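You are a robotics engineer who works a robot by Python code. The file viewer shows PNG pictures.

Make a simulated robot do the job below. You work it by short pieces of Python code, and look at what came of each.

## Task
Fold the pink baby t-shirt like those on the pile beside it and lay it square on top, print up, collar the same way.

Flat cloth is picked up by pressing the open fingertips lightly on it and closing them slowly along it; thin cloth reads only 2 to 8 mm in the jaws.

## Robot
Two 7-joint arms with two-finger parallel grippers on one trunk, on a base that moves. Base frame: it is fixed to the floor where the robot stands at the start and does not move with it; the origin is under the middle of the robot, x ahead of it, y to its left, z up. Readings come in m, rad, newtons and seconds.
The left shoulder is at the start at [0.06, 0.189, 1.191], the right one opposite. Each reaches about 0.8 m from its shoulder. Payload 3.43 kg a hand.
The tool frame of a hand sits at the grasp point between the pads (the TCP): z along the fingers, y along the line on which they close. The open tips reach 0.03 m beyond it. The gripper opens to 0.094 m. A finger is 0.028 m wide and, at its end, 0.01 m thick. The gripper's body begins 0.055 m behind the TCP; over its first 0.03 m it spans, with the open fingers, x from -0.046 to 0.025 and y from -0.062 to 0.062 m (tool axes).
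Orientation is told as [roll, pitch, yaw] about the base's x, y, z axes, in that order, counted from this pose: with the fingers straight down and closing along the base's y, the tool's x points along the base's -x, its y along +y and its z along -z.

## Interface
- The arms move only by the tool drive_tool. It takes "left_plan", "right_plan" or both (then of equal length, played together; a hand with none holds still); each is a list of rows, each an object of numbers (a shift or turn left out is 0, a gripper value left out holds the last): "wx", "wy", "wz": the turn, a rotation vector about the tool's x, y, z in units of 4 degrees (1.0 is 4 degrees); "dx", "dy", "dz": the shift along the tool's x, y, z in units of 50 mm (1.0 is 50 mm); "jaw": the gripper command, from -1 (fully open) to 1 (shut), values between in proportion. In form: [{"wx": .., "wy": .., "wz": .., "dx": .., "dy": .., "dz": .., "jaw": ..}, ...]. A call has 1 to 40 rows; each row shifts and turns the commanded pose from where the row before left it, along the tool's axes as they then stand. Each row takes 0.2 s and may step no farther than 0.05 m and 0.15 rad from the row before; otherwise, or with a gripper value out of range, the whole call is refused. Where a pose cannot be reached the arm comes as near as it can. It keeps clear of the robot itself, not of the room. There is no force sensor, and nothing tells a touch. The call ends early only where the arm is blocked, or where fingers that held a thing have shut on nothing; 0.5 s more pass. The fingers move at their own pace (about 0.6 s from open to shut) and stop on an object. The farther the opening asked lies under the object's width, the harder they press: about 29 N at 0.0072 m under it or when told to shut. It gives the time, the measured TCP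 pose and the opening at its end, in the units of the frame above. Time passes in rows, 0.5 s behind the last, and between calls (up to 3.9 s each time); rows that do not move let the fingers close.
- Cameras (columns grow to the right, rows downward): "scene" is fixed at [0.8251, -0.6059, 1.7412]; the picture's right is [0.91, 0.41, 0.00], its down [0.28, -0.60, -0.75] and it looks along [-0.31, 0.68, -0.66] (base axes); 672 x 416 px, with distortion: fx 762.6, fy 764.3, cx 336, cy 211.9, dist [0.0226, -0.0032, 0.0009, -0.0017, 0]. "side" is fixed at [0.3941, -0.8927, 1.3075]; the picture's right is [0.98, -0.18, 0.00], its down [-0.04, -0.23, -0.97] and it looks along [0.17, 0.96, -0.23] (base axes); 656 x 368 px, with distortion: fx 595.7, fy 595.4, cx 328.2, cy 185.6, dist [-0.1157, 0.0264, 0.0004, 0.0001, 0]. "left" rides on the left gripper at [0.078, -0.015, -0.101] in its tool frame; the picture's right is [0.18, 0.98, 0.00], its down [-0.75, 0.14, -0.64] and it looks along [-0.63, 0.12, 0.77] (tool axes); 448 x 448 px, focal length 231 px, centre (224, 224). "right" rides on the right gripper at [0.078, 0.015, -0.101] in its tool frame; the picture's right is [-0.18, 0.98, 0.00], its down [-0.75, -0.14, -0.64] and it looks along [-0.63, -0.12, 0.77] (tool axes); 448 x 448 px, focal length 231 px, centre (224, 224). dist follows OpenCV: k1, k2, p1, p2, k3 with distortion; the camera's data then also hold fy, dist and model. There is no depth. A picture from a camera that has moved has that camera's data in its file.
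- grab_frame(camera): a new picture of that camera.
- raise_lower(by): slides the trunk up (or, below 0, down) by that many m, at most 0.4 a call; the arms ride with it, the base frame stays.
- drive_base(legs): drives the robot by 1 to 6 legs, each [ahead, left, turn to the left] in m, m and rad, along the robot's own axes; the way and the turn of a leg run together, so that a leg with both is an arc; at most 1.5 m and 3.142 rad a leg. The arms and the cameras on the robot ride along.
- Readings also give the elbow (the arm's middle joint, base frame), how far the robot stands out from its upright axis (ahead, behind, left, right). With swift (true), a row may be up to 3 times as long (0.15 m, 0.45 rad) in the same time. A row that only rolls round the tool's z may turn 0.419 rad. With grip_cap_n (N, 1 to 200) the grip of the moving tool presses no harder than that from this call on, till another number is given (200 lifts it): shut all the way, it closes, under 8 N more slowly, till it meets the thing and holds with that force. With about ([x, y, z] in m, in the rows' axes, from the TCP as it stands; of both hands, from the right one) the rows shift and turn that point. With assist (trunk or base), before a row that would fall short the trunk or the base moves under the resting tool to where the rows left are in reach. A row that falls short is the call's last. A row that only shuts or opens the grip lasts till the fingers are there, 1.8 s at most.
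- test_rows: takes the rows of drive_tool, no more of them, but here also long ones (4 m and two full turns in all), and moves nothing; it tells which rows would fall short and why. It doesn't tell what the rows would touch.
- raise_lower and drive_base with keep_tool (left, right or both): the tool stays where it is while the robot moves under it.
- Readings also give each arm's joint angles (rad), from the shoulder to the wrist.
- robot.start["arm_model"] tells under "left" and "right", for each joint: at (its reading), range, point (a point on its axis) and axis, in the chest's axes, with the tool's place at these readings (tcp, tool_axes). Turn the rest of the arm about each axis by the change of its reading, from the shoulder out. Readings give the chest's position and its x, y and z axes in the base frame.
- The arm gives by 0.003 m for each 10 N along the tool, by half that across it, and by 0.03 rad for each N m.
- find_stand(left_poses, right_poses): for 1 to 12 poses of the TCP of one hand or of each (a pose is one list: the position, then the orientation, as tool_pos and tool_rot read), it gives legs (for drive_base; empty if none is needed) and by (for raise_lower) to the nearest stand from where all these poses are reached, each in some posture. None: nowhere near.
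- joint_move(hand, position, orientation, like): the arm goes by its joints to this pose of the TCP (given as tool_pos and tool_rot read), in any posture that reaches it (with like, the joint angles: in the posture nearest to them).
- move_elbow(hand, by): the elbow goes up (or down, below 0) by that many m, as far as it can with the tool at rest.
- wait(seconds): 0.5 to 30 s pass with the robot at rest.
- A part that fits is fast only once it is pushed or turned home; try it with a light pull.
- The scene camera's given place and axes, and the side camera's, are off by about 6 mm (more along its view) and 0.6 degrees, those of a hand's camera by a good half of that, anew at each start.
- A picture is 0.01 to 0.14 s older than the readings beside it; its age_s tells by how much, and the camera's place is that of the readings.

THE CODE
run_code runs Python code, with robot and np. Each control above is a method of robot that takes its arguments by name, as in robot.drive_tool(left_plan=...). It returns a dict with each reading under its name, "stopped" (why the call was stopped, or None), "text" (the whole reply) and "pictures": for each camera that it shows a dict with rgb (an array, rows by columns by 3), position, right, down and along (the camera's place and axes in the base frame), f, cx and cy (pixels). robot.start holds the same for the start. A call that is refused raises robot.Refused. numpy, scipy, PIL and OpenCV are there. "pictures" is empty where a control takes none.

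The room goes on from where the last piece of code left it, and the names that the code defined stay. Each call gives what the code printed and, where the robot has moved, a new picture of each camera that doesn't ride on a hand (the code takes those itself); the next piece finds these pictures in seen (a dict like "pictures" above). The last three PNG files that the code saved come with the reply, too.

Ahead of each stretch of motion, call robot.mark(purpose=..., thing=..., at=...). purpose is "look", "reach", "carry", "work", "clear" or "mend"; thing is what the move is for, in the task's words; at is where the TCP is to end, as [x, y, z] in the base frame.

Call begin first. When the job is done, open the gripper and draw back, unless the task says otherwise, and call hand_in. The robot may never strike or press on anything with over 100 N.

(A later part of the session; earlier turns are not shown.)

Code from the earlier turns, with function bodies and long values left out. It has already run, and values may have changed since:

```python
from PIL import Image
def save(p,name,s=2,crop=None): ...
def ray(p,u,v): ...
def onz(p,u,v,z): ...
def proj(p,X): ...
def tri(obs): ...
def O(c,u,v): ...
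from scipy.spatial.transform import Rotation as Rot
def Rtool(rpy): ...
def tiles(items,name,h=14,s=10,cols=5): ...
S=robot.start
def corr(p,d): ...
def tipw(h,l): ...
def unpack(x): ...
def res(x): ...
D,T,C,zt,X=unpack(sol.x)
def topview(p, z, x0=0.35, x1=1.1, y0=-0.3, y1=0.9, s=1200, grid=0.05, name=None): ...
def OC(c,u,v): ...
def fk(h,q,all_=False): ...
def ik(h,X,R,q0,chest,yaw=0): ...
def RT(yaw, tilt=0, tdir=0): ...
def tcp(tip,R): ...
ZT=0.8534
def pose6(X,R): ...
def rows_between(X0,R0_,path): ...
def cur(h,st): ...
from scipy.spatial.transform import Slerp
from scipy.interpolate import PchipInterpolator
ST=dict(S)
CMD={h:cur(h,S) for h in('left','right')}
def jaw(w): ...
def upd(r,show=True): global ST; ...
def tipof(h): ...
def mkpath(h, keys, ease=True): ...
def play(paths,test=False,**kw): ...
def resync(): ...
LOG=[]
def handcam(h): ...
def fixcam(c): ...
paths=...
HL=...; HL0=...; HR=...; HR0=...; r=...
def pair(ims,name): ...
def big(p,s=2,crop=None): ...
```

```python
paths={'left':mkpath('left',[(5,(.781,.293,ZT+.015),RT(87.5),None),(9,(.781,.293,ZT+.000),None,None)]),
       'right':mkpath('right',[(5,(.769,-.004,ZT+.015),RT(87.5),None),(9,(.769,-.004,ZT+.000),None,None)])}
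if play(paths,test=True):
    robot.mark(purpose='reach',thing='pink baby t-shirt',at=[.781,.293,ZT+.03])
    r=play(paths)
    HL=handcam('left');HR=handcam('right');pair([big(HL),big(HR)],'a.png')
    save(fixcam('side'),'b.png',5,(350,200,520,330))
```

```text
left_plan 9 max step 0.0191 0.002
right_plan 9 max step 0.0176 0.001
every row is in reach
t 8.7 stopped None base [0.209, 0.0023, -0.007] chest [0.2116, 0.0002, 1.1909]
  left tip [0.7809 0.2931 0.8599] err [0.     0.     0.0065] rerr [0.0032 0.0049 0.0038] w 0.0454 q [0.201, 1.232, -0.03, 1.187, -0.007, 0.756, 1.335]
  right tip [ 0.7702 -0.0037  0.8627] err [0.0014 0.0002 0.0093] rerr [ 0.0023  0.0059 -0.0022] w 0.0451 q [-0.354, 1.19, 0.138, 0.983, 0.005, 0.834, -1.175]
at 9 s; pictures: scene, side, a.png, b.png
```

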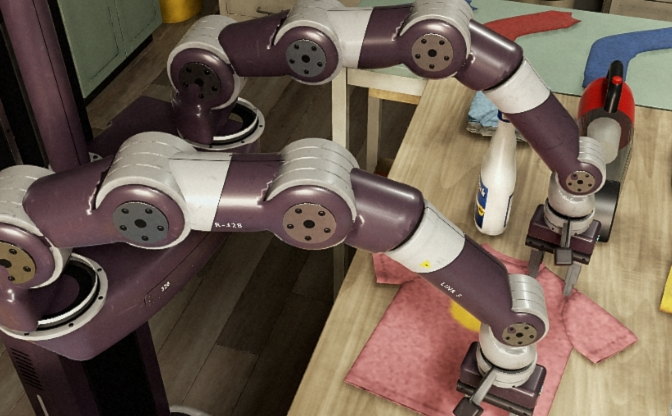

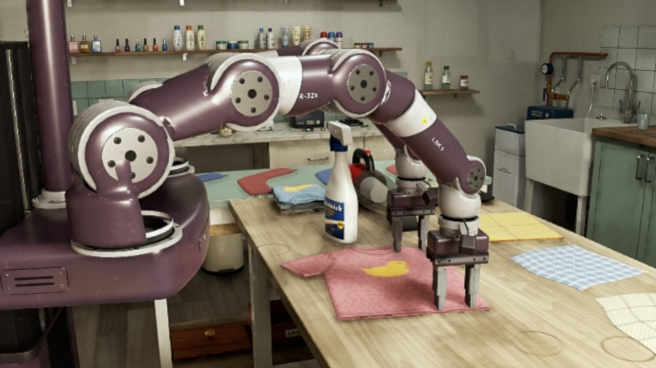

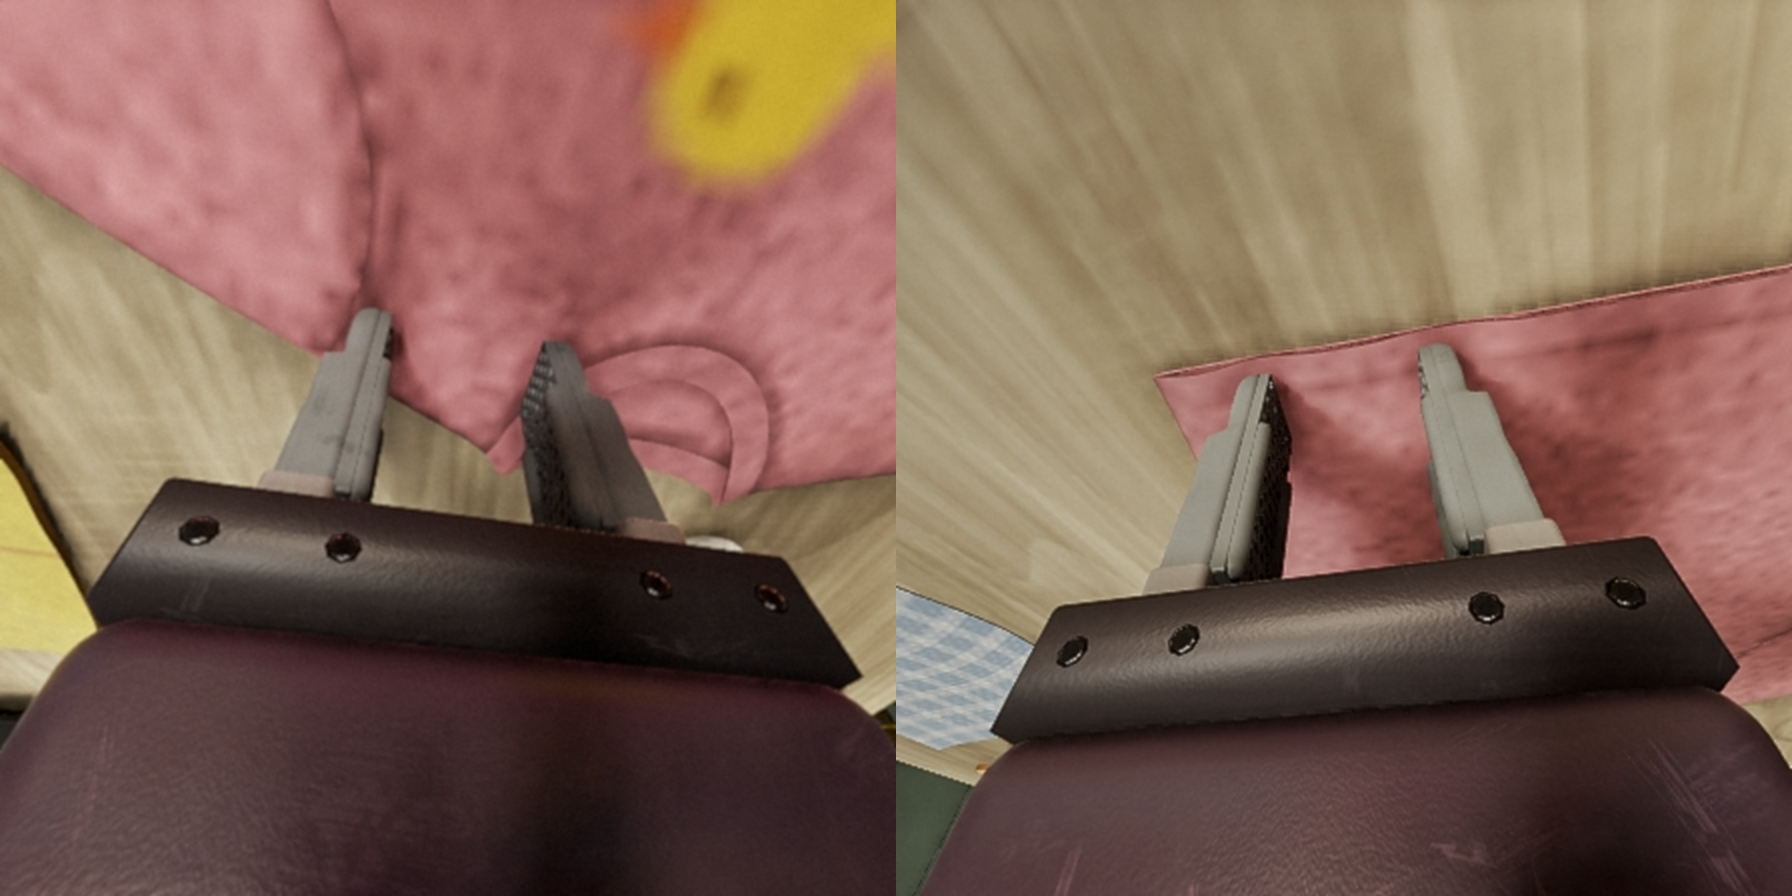

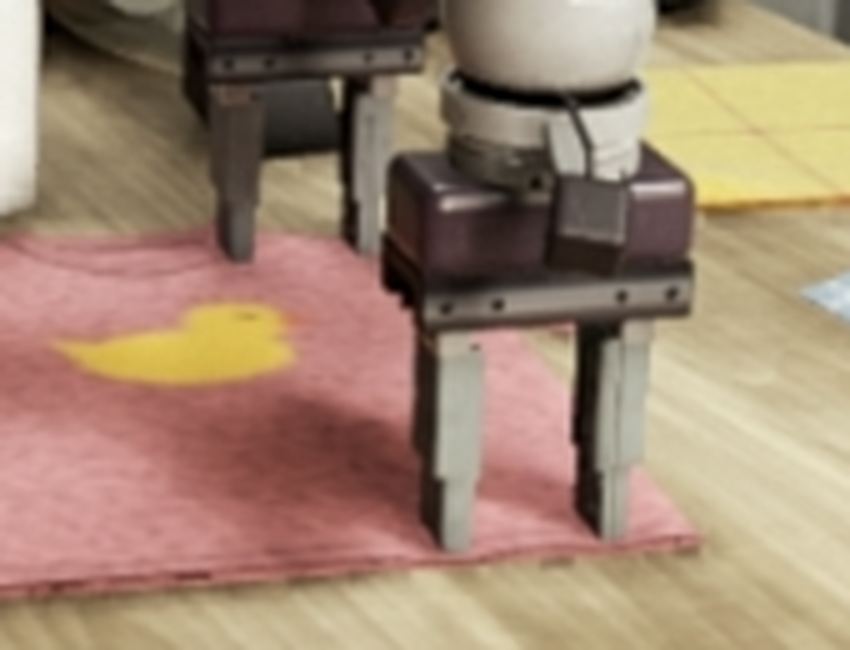

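```python
def closing(h,w0,dz=0,step=.005,shift=(0,0,0)):
    X,R=CMD[h]; ws=list(np.arange(w0-step,.0125,-step))+[0,0]
    n=len(ws)
    return [(X+np.array([0,0,dz])+np.array(shift)*min(1,(i+1)/(n-1)),R,jaw(w)) for i,w in enumerate(ws)]
robot.mark(purpose='work',thing='pink baby t-shirt: pinch the fold line',at=[.781,.293,.887])
r=play({'left':closing('left',.045,.0035),'right':closing('right',.045,.006)})
HL=handcam('left');HR=handcam('right');pair([big(HL),big(HR)],'a.png')
save(fixcam('side'),'b.png',5,(350,200,520,330))
```

```text
t 16.4 stopped None base [0.209, 0.0024, -0.007] chest [0.2137, 0.0004, 1.1906]
  left tip [0.7815 0.2933 0.8602] err [0.0005 0.0003 0.0033] rerr [0.     0.     0.0038] w 0.0059 q [0.204, 1.218, -0.024, 1.203, -0.002, 0.742, 1.33]
  right tip [ 0.7696 -0.0037  0.8631] err [0.0004 0.0003 0.0037] rerr [-0.0003 -0.007   0.0038] w 0.005 q [-0.36, 1.162, 0.154, 1.012, -0.003, 0.805, -1.171]
at 16 s; pictures: scene, side, a.png, b.png
```

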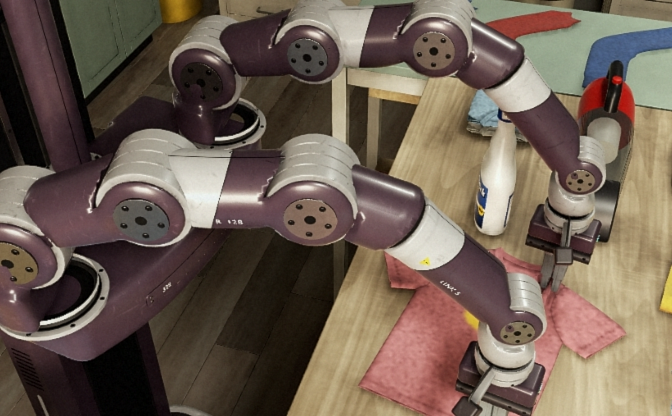

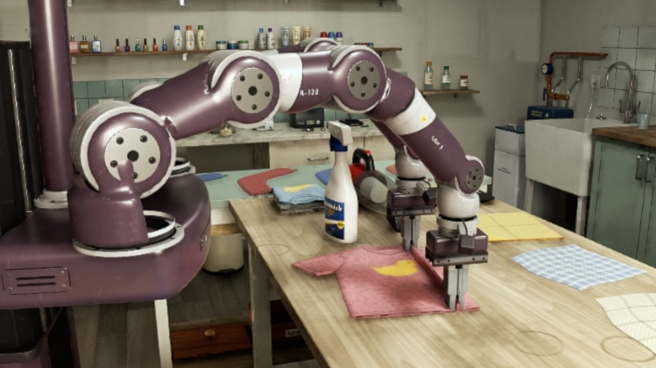

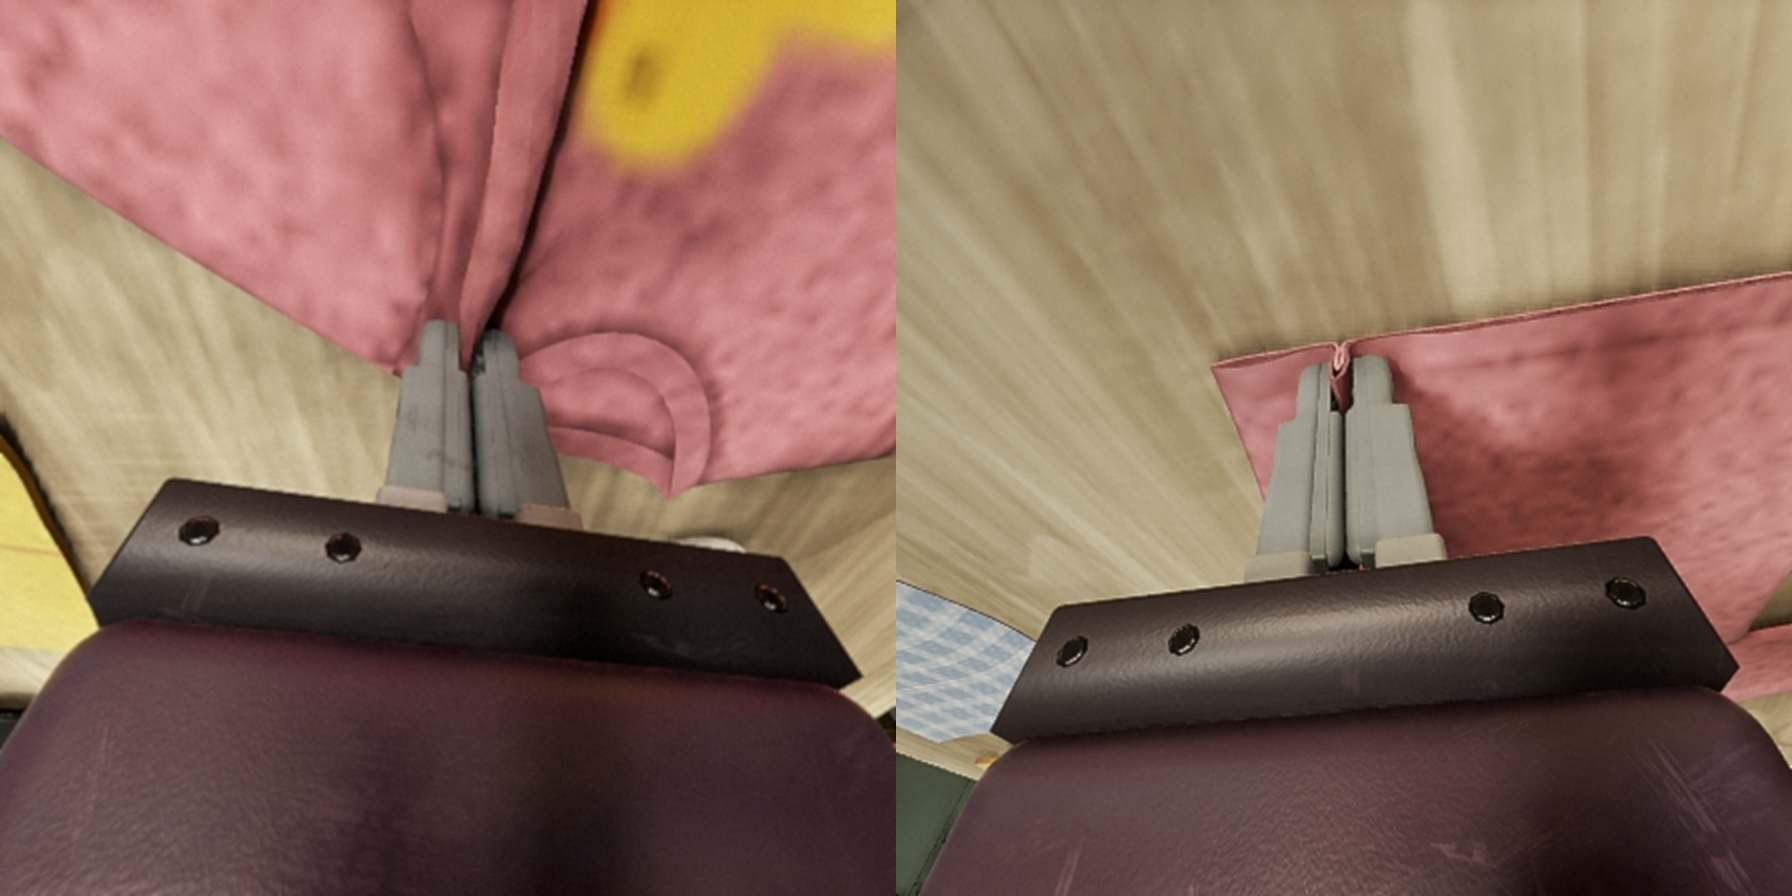

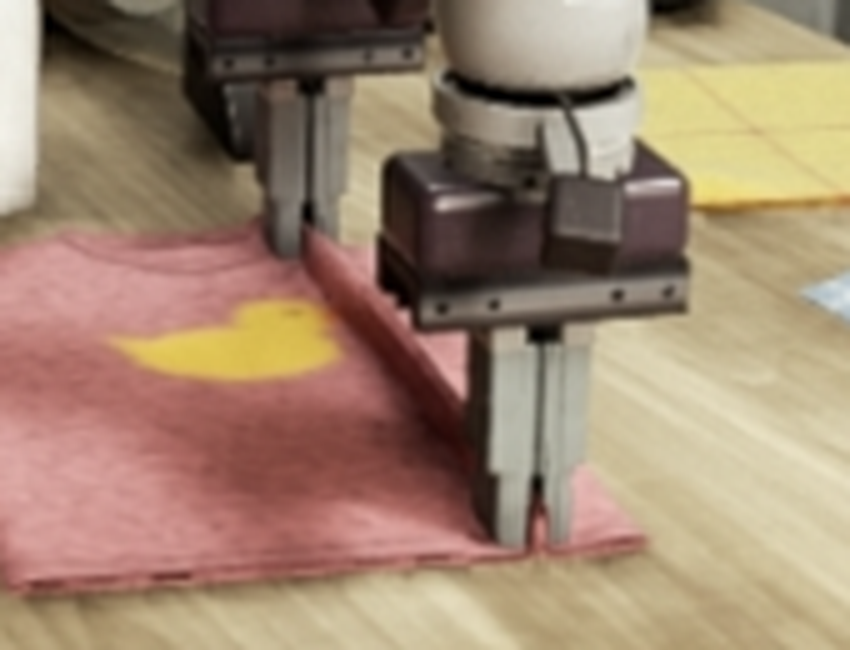

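```python
up={'left':mkpath('left',[(5,(.787,.287,.92),RT(88,3),None),(18,(.868,.249,1.143),RT(90,28),None)]),
    'right':mkpath('right',[(5,(.778,-.011,.922),RT(88,3),None),(18,(.868,-.050,1.145),RT(90,28),None)])}
keep=dict(CMD)
for h in up: CMD[h]=up[h][-1][:2]
dn={'left':mkpath('left',[(20,(.58,.249,.872),RT(90,30),None)]),'right':mkpath('right',[(20,(.58,-.05,.875),RT(90,30),None)])}
CMD.update(keep)
ok=play({h:up[h]+dn[h] for h in up},test=True)
def look(crop_side=(250,60,560,340)):
    global HL,HR,SC,SD
    HL=handcam('left');HR=handcam('right');SC=fixcam('scene');SD=fixcam('side')
    pair([big(HL),big(HR)],'a.png'); save(SD,'b.png',3.5,crop_side)
if ok:
    robot.mark(purpose='work',thing='pink baby t-shirt: turn it over and fold the first side',at=[.853,.249,1.17])
    r=play(up); look()
```

```text
left_plan 38 max step 0.023 0.037
right_plan 38 max step 0.0234 0.037
every row is in reach
t 20.5 stopped None base [0.209, 0.0024, -0.007] chest [0.2151, 0.0003, 1.1906]
  left tip [0.868  0.2485 1.1432] err [ 0.0001 -0.0004  0.0002] rerr [-0.002   0.0017  0.0002] w 0.0038 q [0.124, 0.712, -0.11, 1.353, 0.091, 0.702, 1.393]
  right tip [ 0.8686 -0.0509  1.145 ] err [ 0.0007 -0.0008  0.    ] rerr [ 0.      0.0037 -0.0038] w 0.005 q [-0.279, 0.689, 0.065, 1.133, -0.183, 0.792, -1.192]
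at 21 s; pictures: scene, side, a.png, b.png
```

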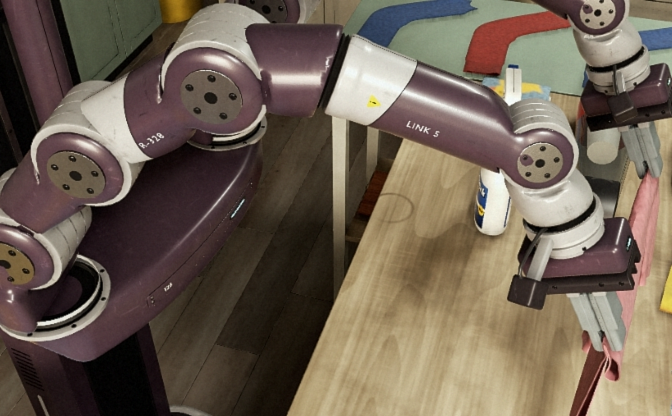

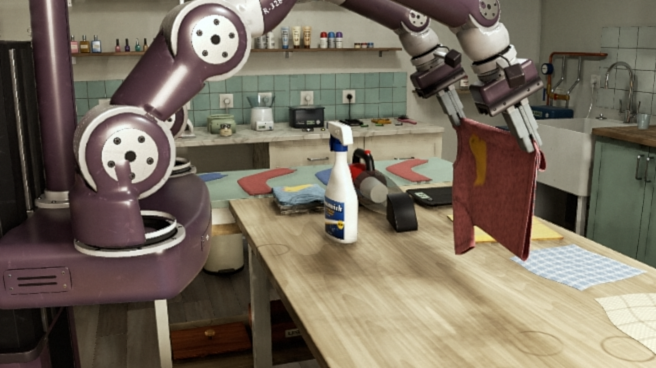

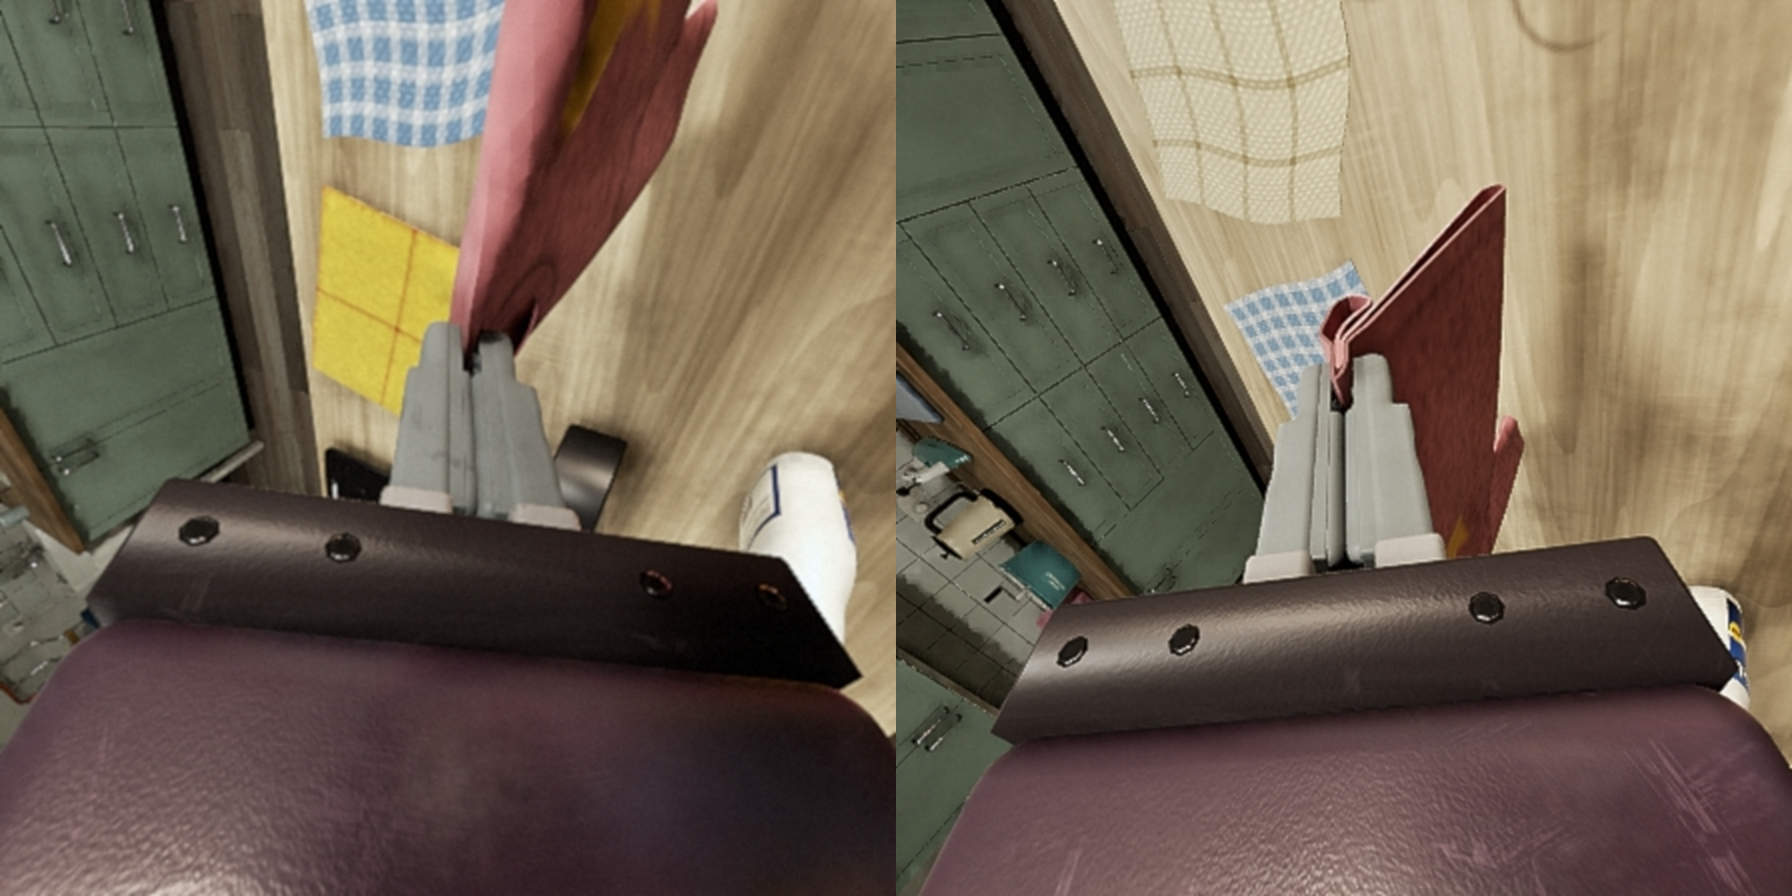

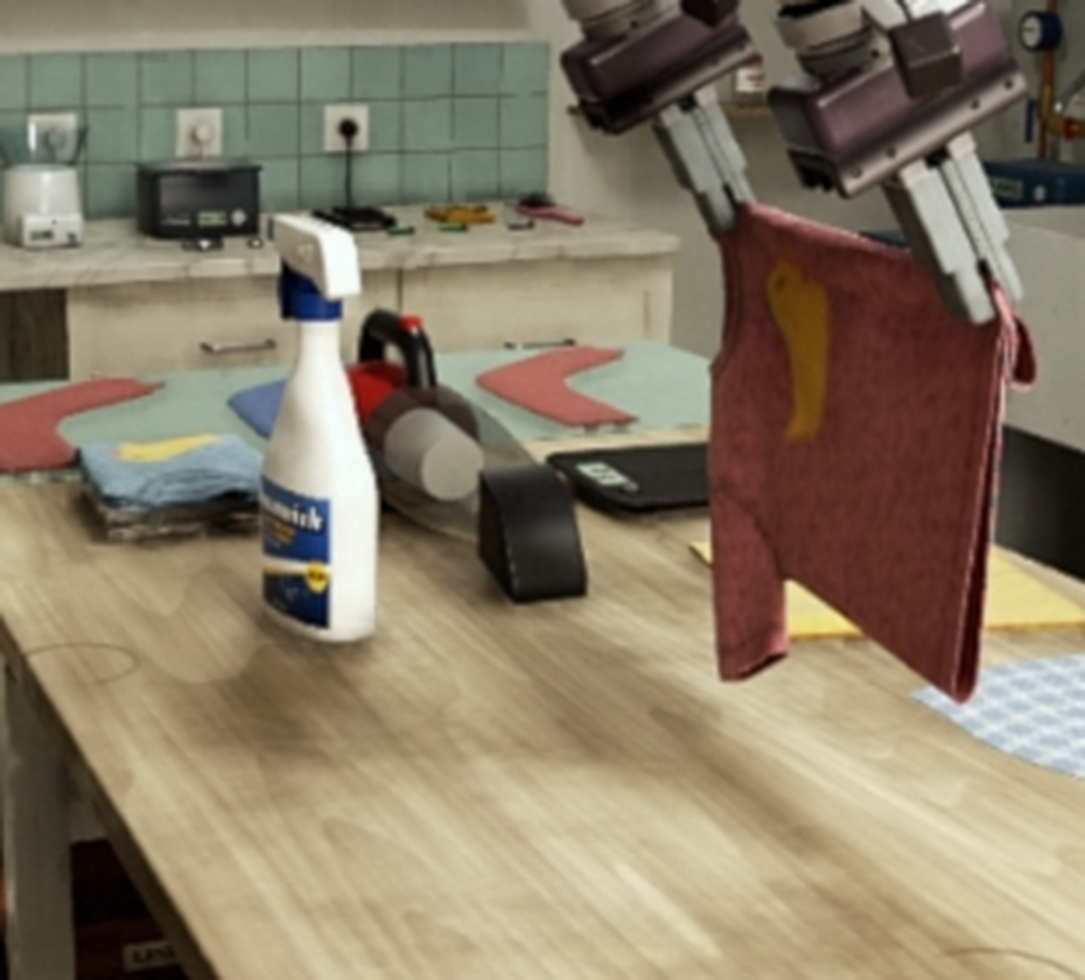

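```python
if play(dn,test=True):
    robot.mark(purpose='work',thing='pink baby t-shirt: lay it print down with the first side folded in',at=[.565,.249,.898])
    r=play(dn); look((230,150,520,345))
```

```text
left_plan 20 max step 0.0215 0.002
right_plan 20 max step 0.0215 0.002
every row is in reach
t 26.8 stopped None base [0.209, 0.0024, -0.007] chest [0.2129, 0.0006, 1.1876]
  left tip [0.5805 0.2482 0.8721] err [ 0.0005 -0.0008  0.0001] rerr [ 0.     -0.0004  0.0002] w 0.0038 q [0.304, -0.239, 1.613, 1.621, 2.735, 0.387, -1.456]
  right tip [ 0.581  -0.0506  0.8748] err [ 0.001  -0.0008 -0.0002] rerr [0.005  0.0016 0.0032] w 0.005 q [-0.621, -0.099, 1.51, 1.529, -2.244, 0.374, 1.262]
at 27 s; pictures: scene, side, a.png, b.png
```

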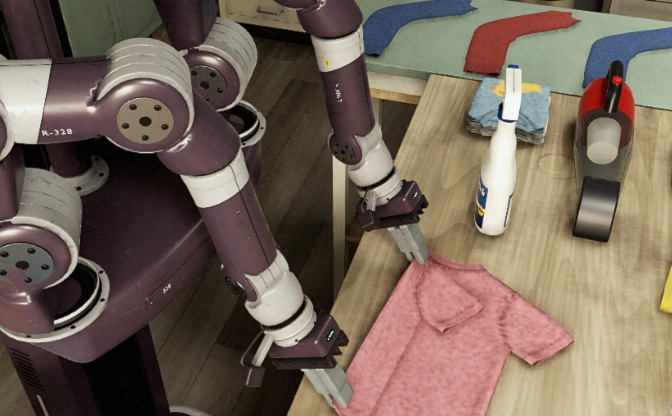

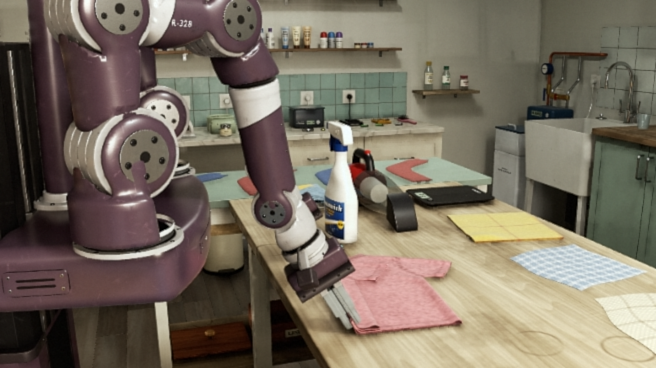

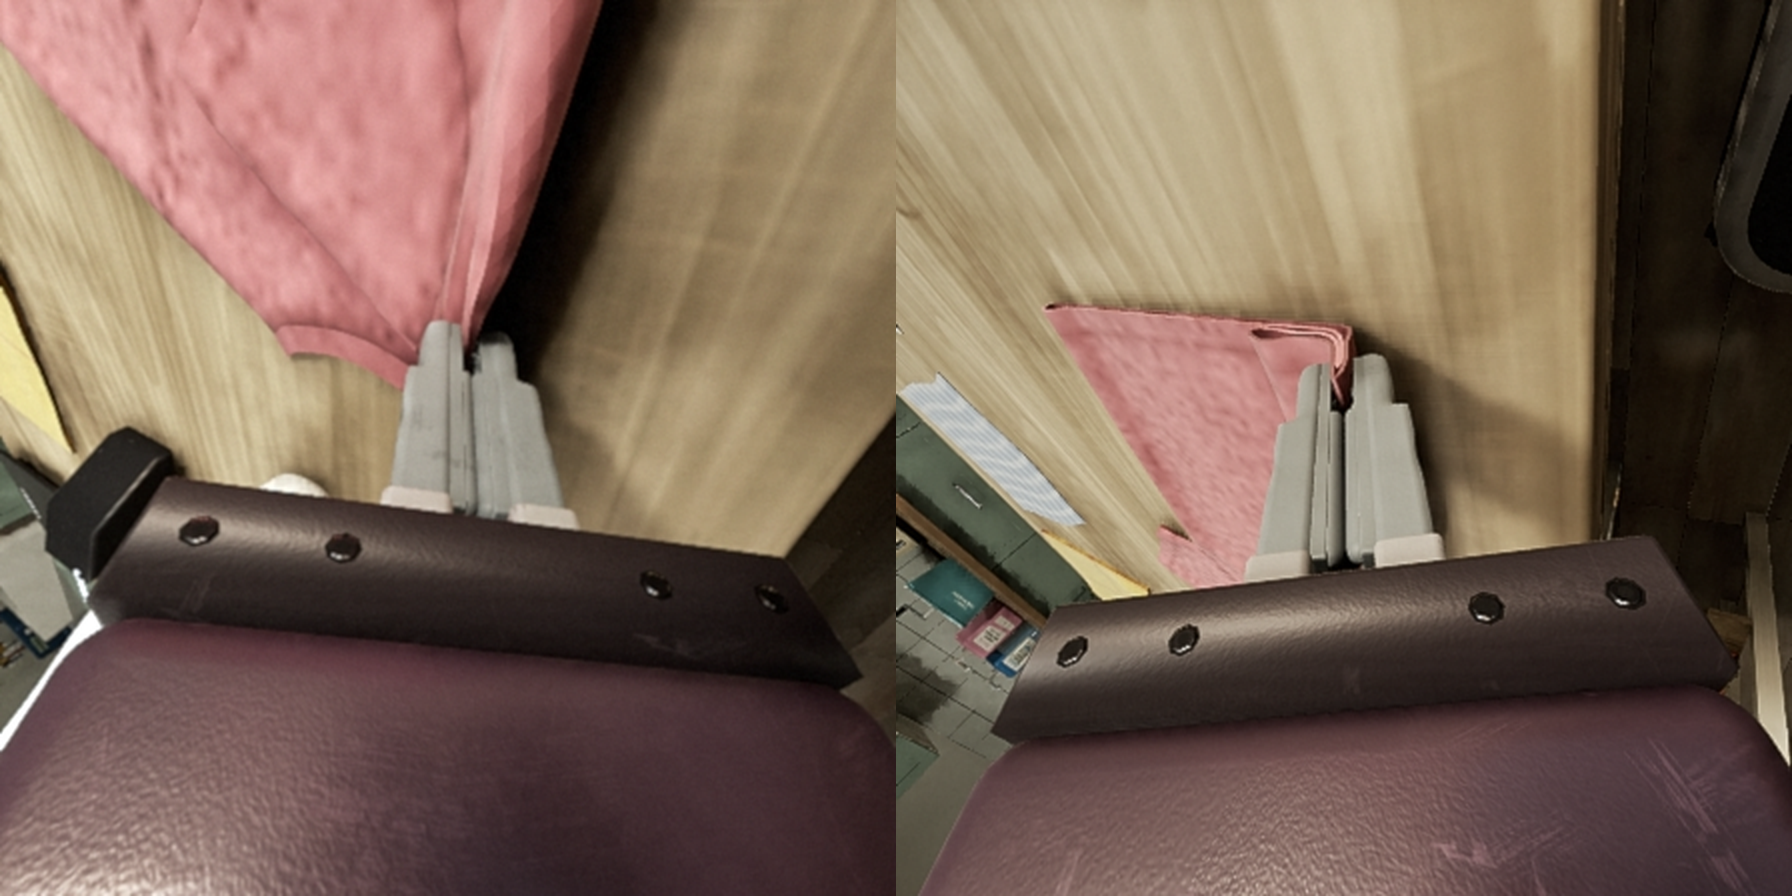

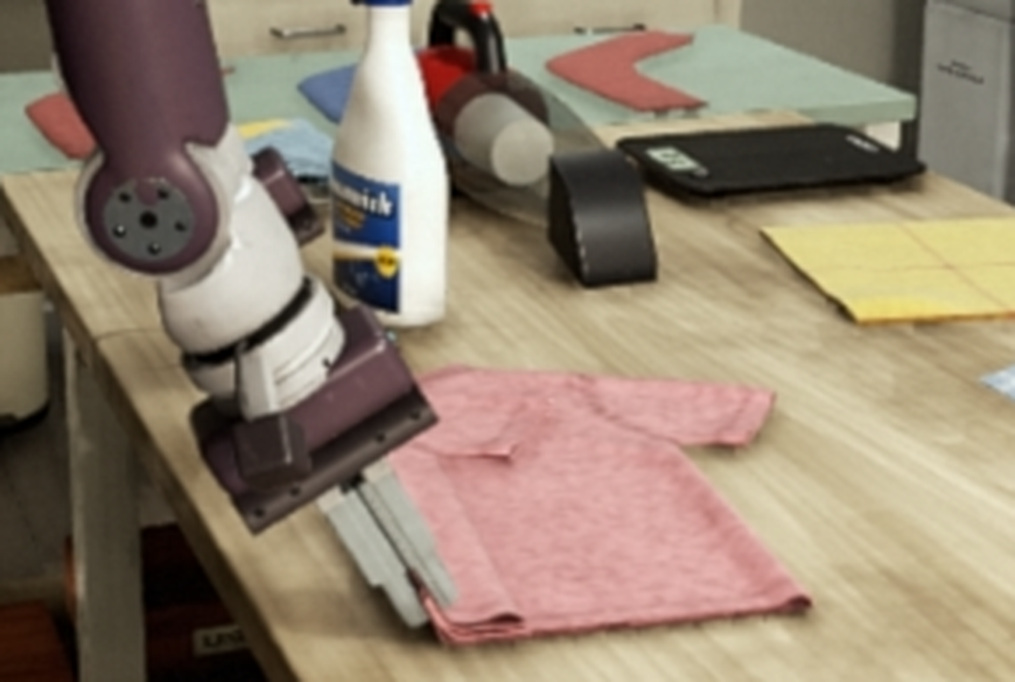

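```python
pair([topview(SC,.860,.5,.92,-.12,.34,1800,.02),topview(HR,.860,.5,.92,-.12,.34,1800,.02)],'a.png')
pair([topview(SD,.860,.5,.92,-.12,.34,1800,.02),topview(HL,.860,.5,.92,-.12,.34,1800,.02)],'b.png')
```

```text
at 27 s; pictures: a.png, b.png
```

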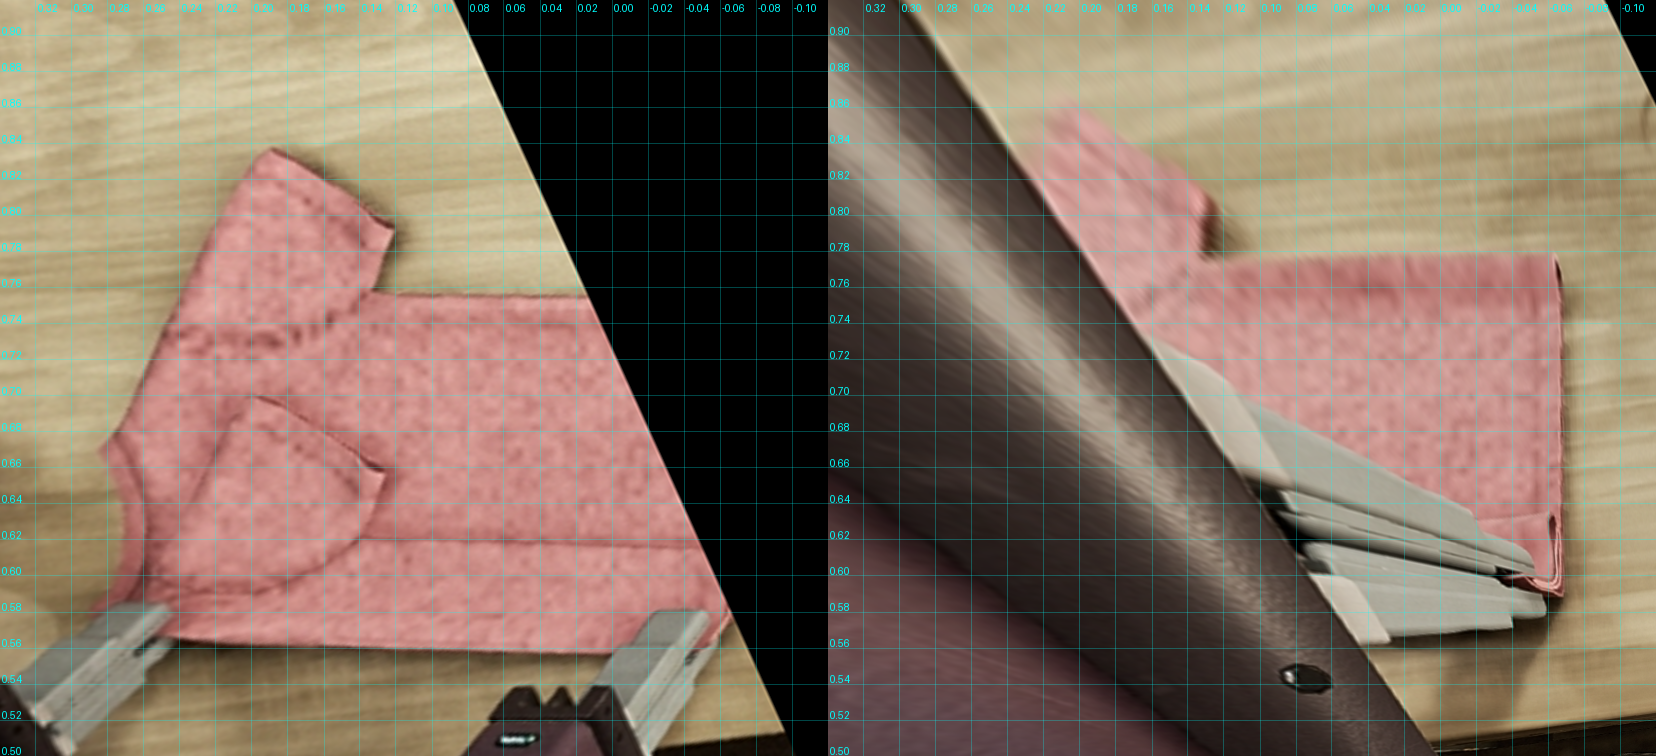

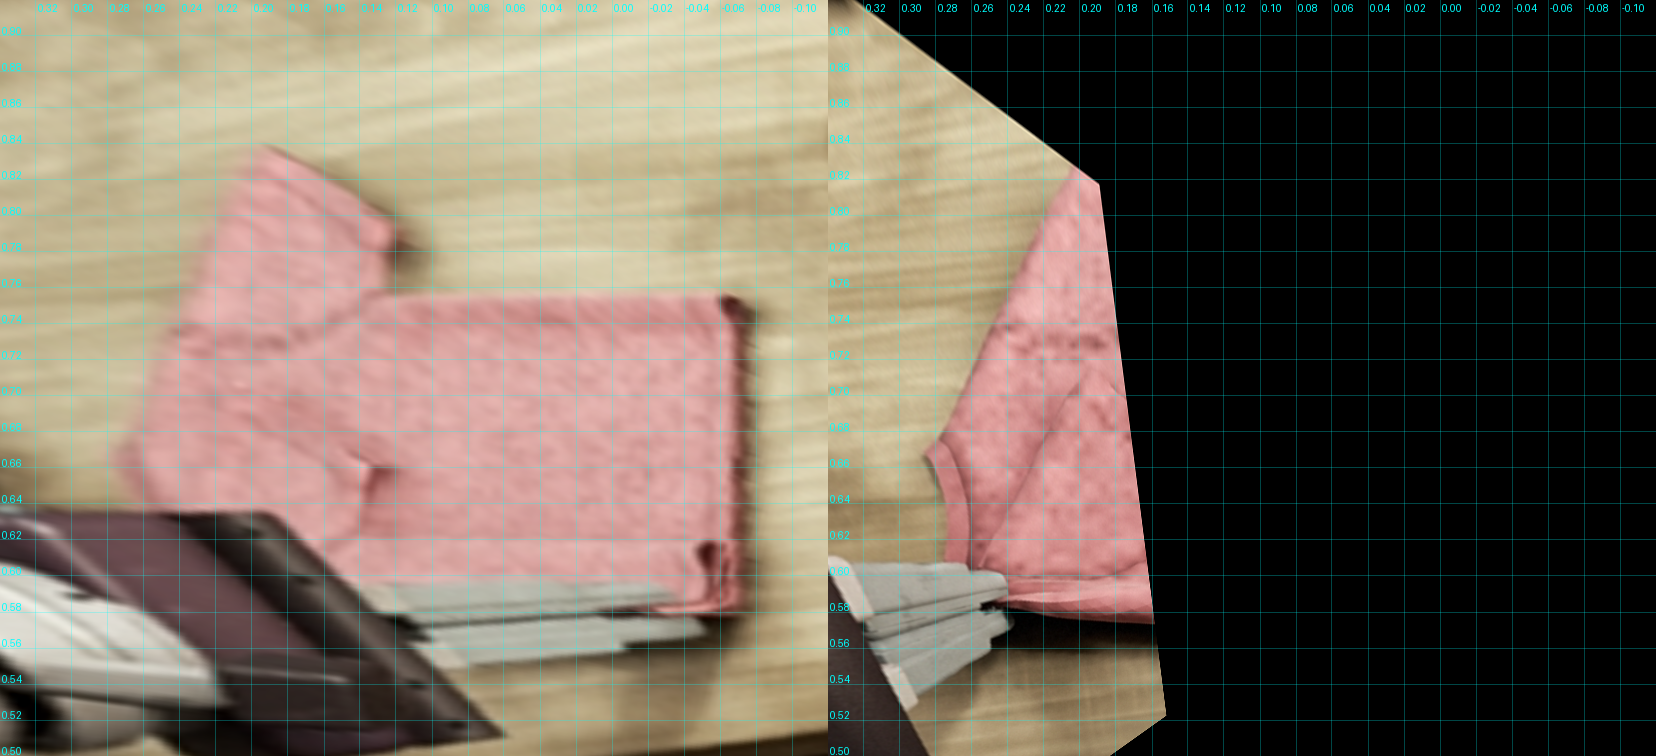

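```python
paths={'left':mkpath('left',[(4,(.570,.249,.877),RT(90,25),.032),(10,(.568,.247,.925),RT(90,13),None),(17,(.69,.215,.94),RT(90,3),None),(24,(.795,.18,.905),RT(90),None)]),
       'right':mkpath('right',[(4,(.570,-.05,.880),RT(90,25),.032),(10,(.568,-.05,.928),RT(90,13),None),(17,(.66,-.05,.94),RT(90,3),None),(24,(.733,-.05,.908),RT(90),None)])}
if play(paths,test=True):
    robot.mark(purpose='reach',thing='pink baby t-shirt: let go, then its far sleeve and hem corner',at=[.795,.18,.935])
    r=play(paths); look((230,150,520,345))
    pair([topview(HL,.860,.5,.92,-.12,.34,1800,.02),topview(HR,.860,.5,.92,-.12,.34,1800,.02)],'c.png')
```

```text
left_plan 24 max step 0.0264 0.037
right_plan 24 max step 0.0195 0.037
left hand would fall short: row 13 (row 13: the arm can't take that pose from this posture; short by 0.01 m and 0.017 rad; another posture of the arm reaches the last pose; with assist the robot looks for a place from which the rows are in reach)
at 27 s; pictures: scene, side
```

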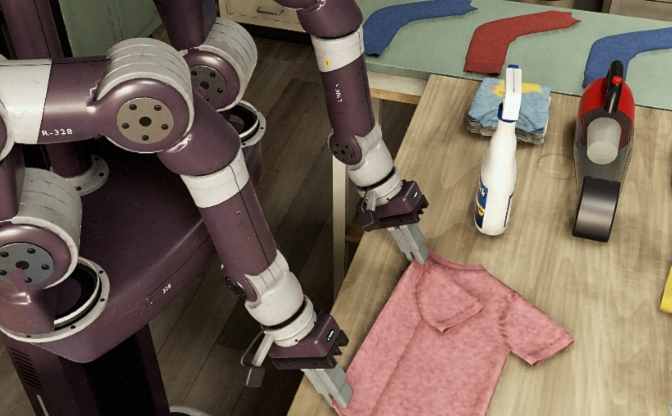

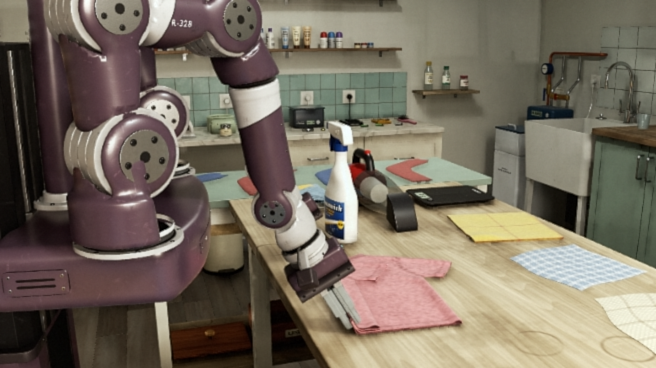

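```python
paths={'left':mkpath('left',[(4,(.570,.249,.877),RT(90,26),.032),(9,(.568,.245,.925),RT(90,23,-20),None),(17,(.70,.215,.945),RT(90,17,-35),None),(24,(.795,.18,.905),RT(90),None)]),
       'right':mkpath('right',[(4,(.570,-.05,.880),RT(90,26),.032),(9,(.568,-.05,.928),RT(90,22,-5),None),(17,(.665,-.05,.945),RT(90,13,-15),None),(24,(.733,-.05,.908),RT(90),None)])}
if play(paths,test=True):
    robot.mark(purpose='reach',thing='pink baby t-shirt: let go, then its far sleeve and hem corner',at=[.795,.18,.935])
    r=play(paths); look((230,150,520,345))
    pair([topview(HL,.860,.5,.92,-.12,.34,1800,.02),topview(HR,.860,.5,.92,-.12,.34,1800,.02)],'c.png')
```

```text
left_plan 24 max step 0.0244 0.045
right_plan 24 max step 0.0179 0.035
every row is in reach
t 32.1 stopped None base [0.209, 0.0024, -0.007] chest [0.2156, 0.0005, 1.1908]
  left tip [0.7953 0.1798 0.9054] err [ 0.0003 -0.0002  0.0004] rerr [ 0.     -0.      0.0052] w 0.0317 q [-0.016, 1.237, -0.269, 1.365, 0.0, 0.806, 1.595]
  right tip [ 0.7343 -0.0505  0.9077] err [ 0.0012 -0.0005 -0.0003] rerr [ 0.     -0.002   0.0022] w 0.0319 q [-0.293, 1.117, -0.251, 1.616, -0.002, 0.656, -1.279]
at 32 s; pictures: scene, side, a.png, b.png, c.png
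```

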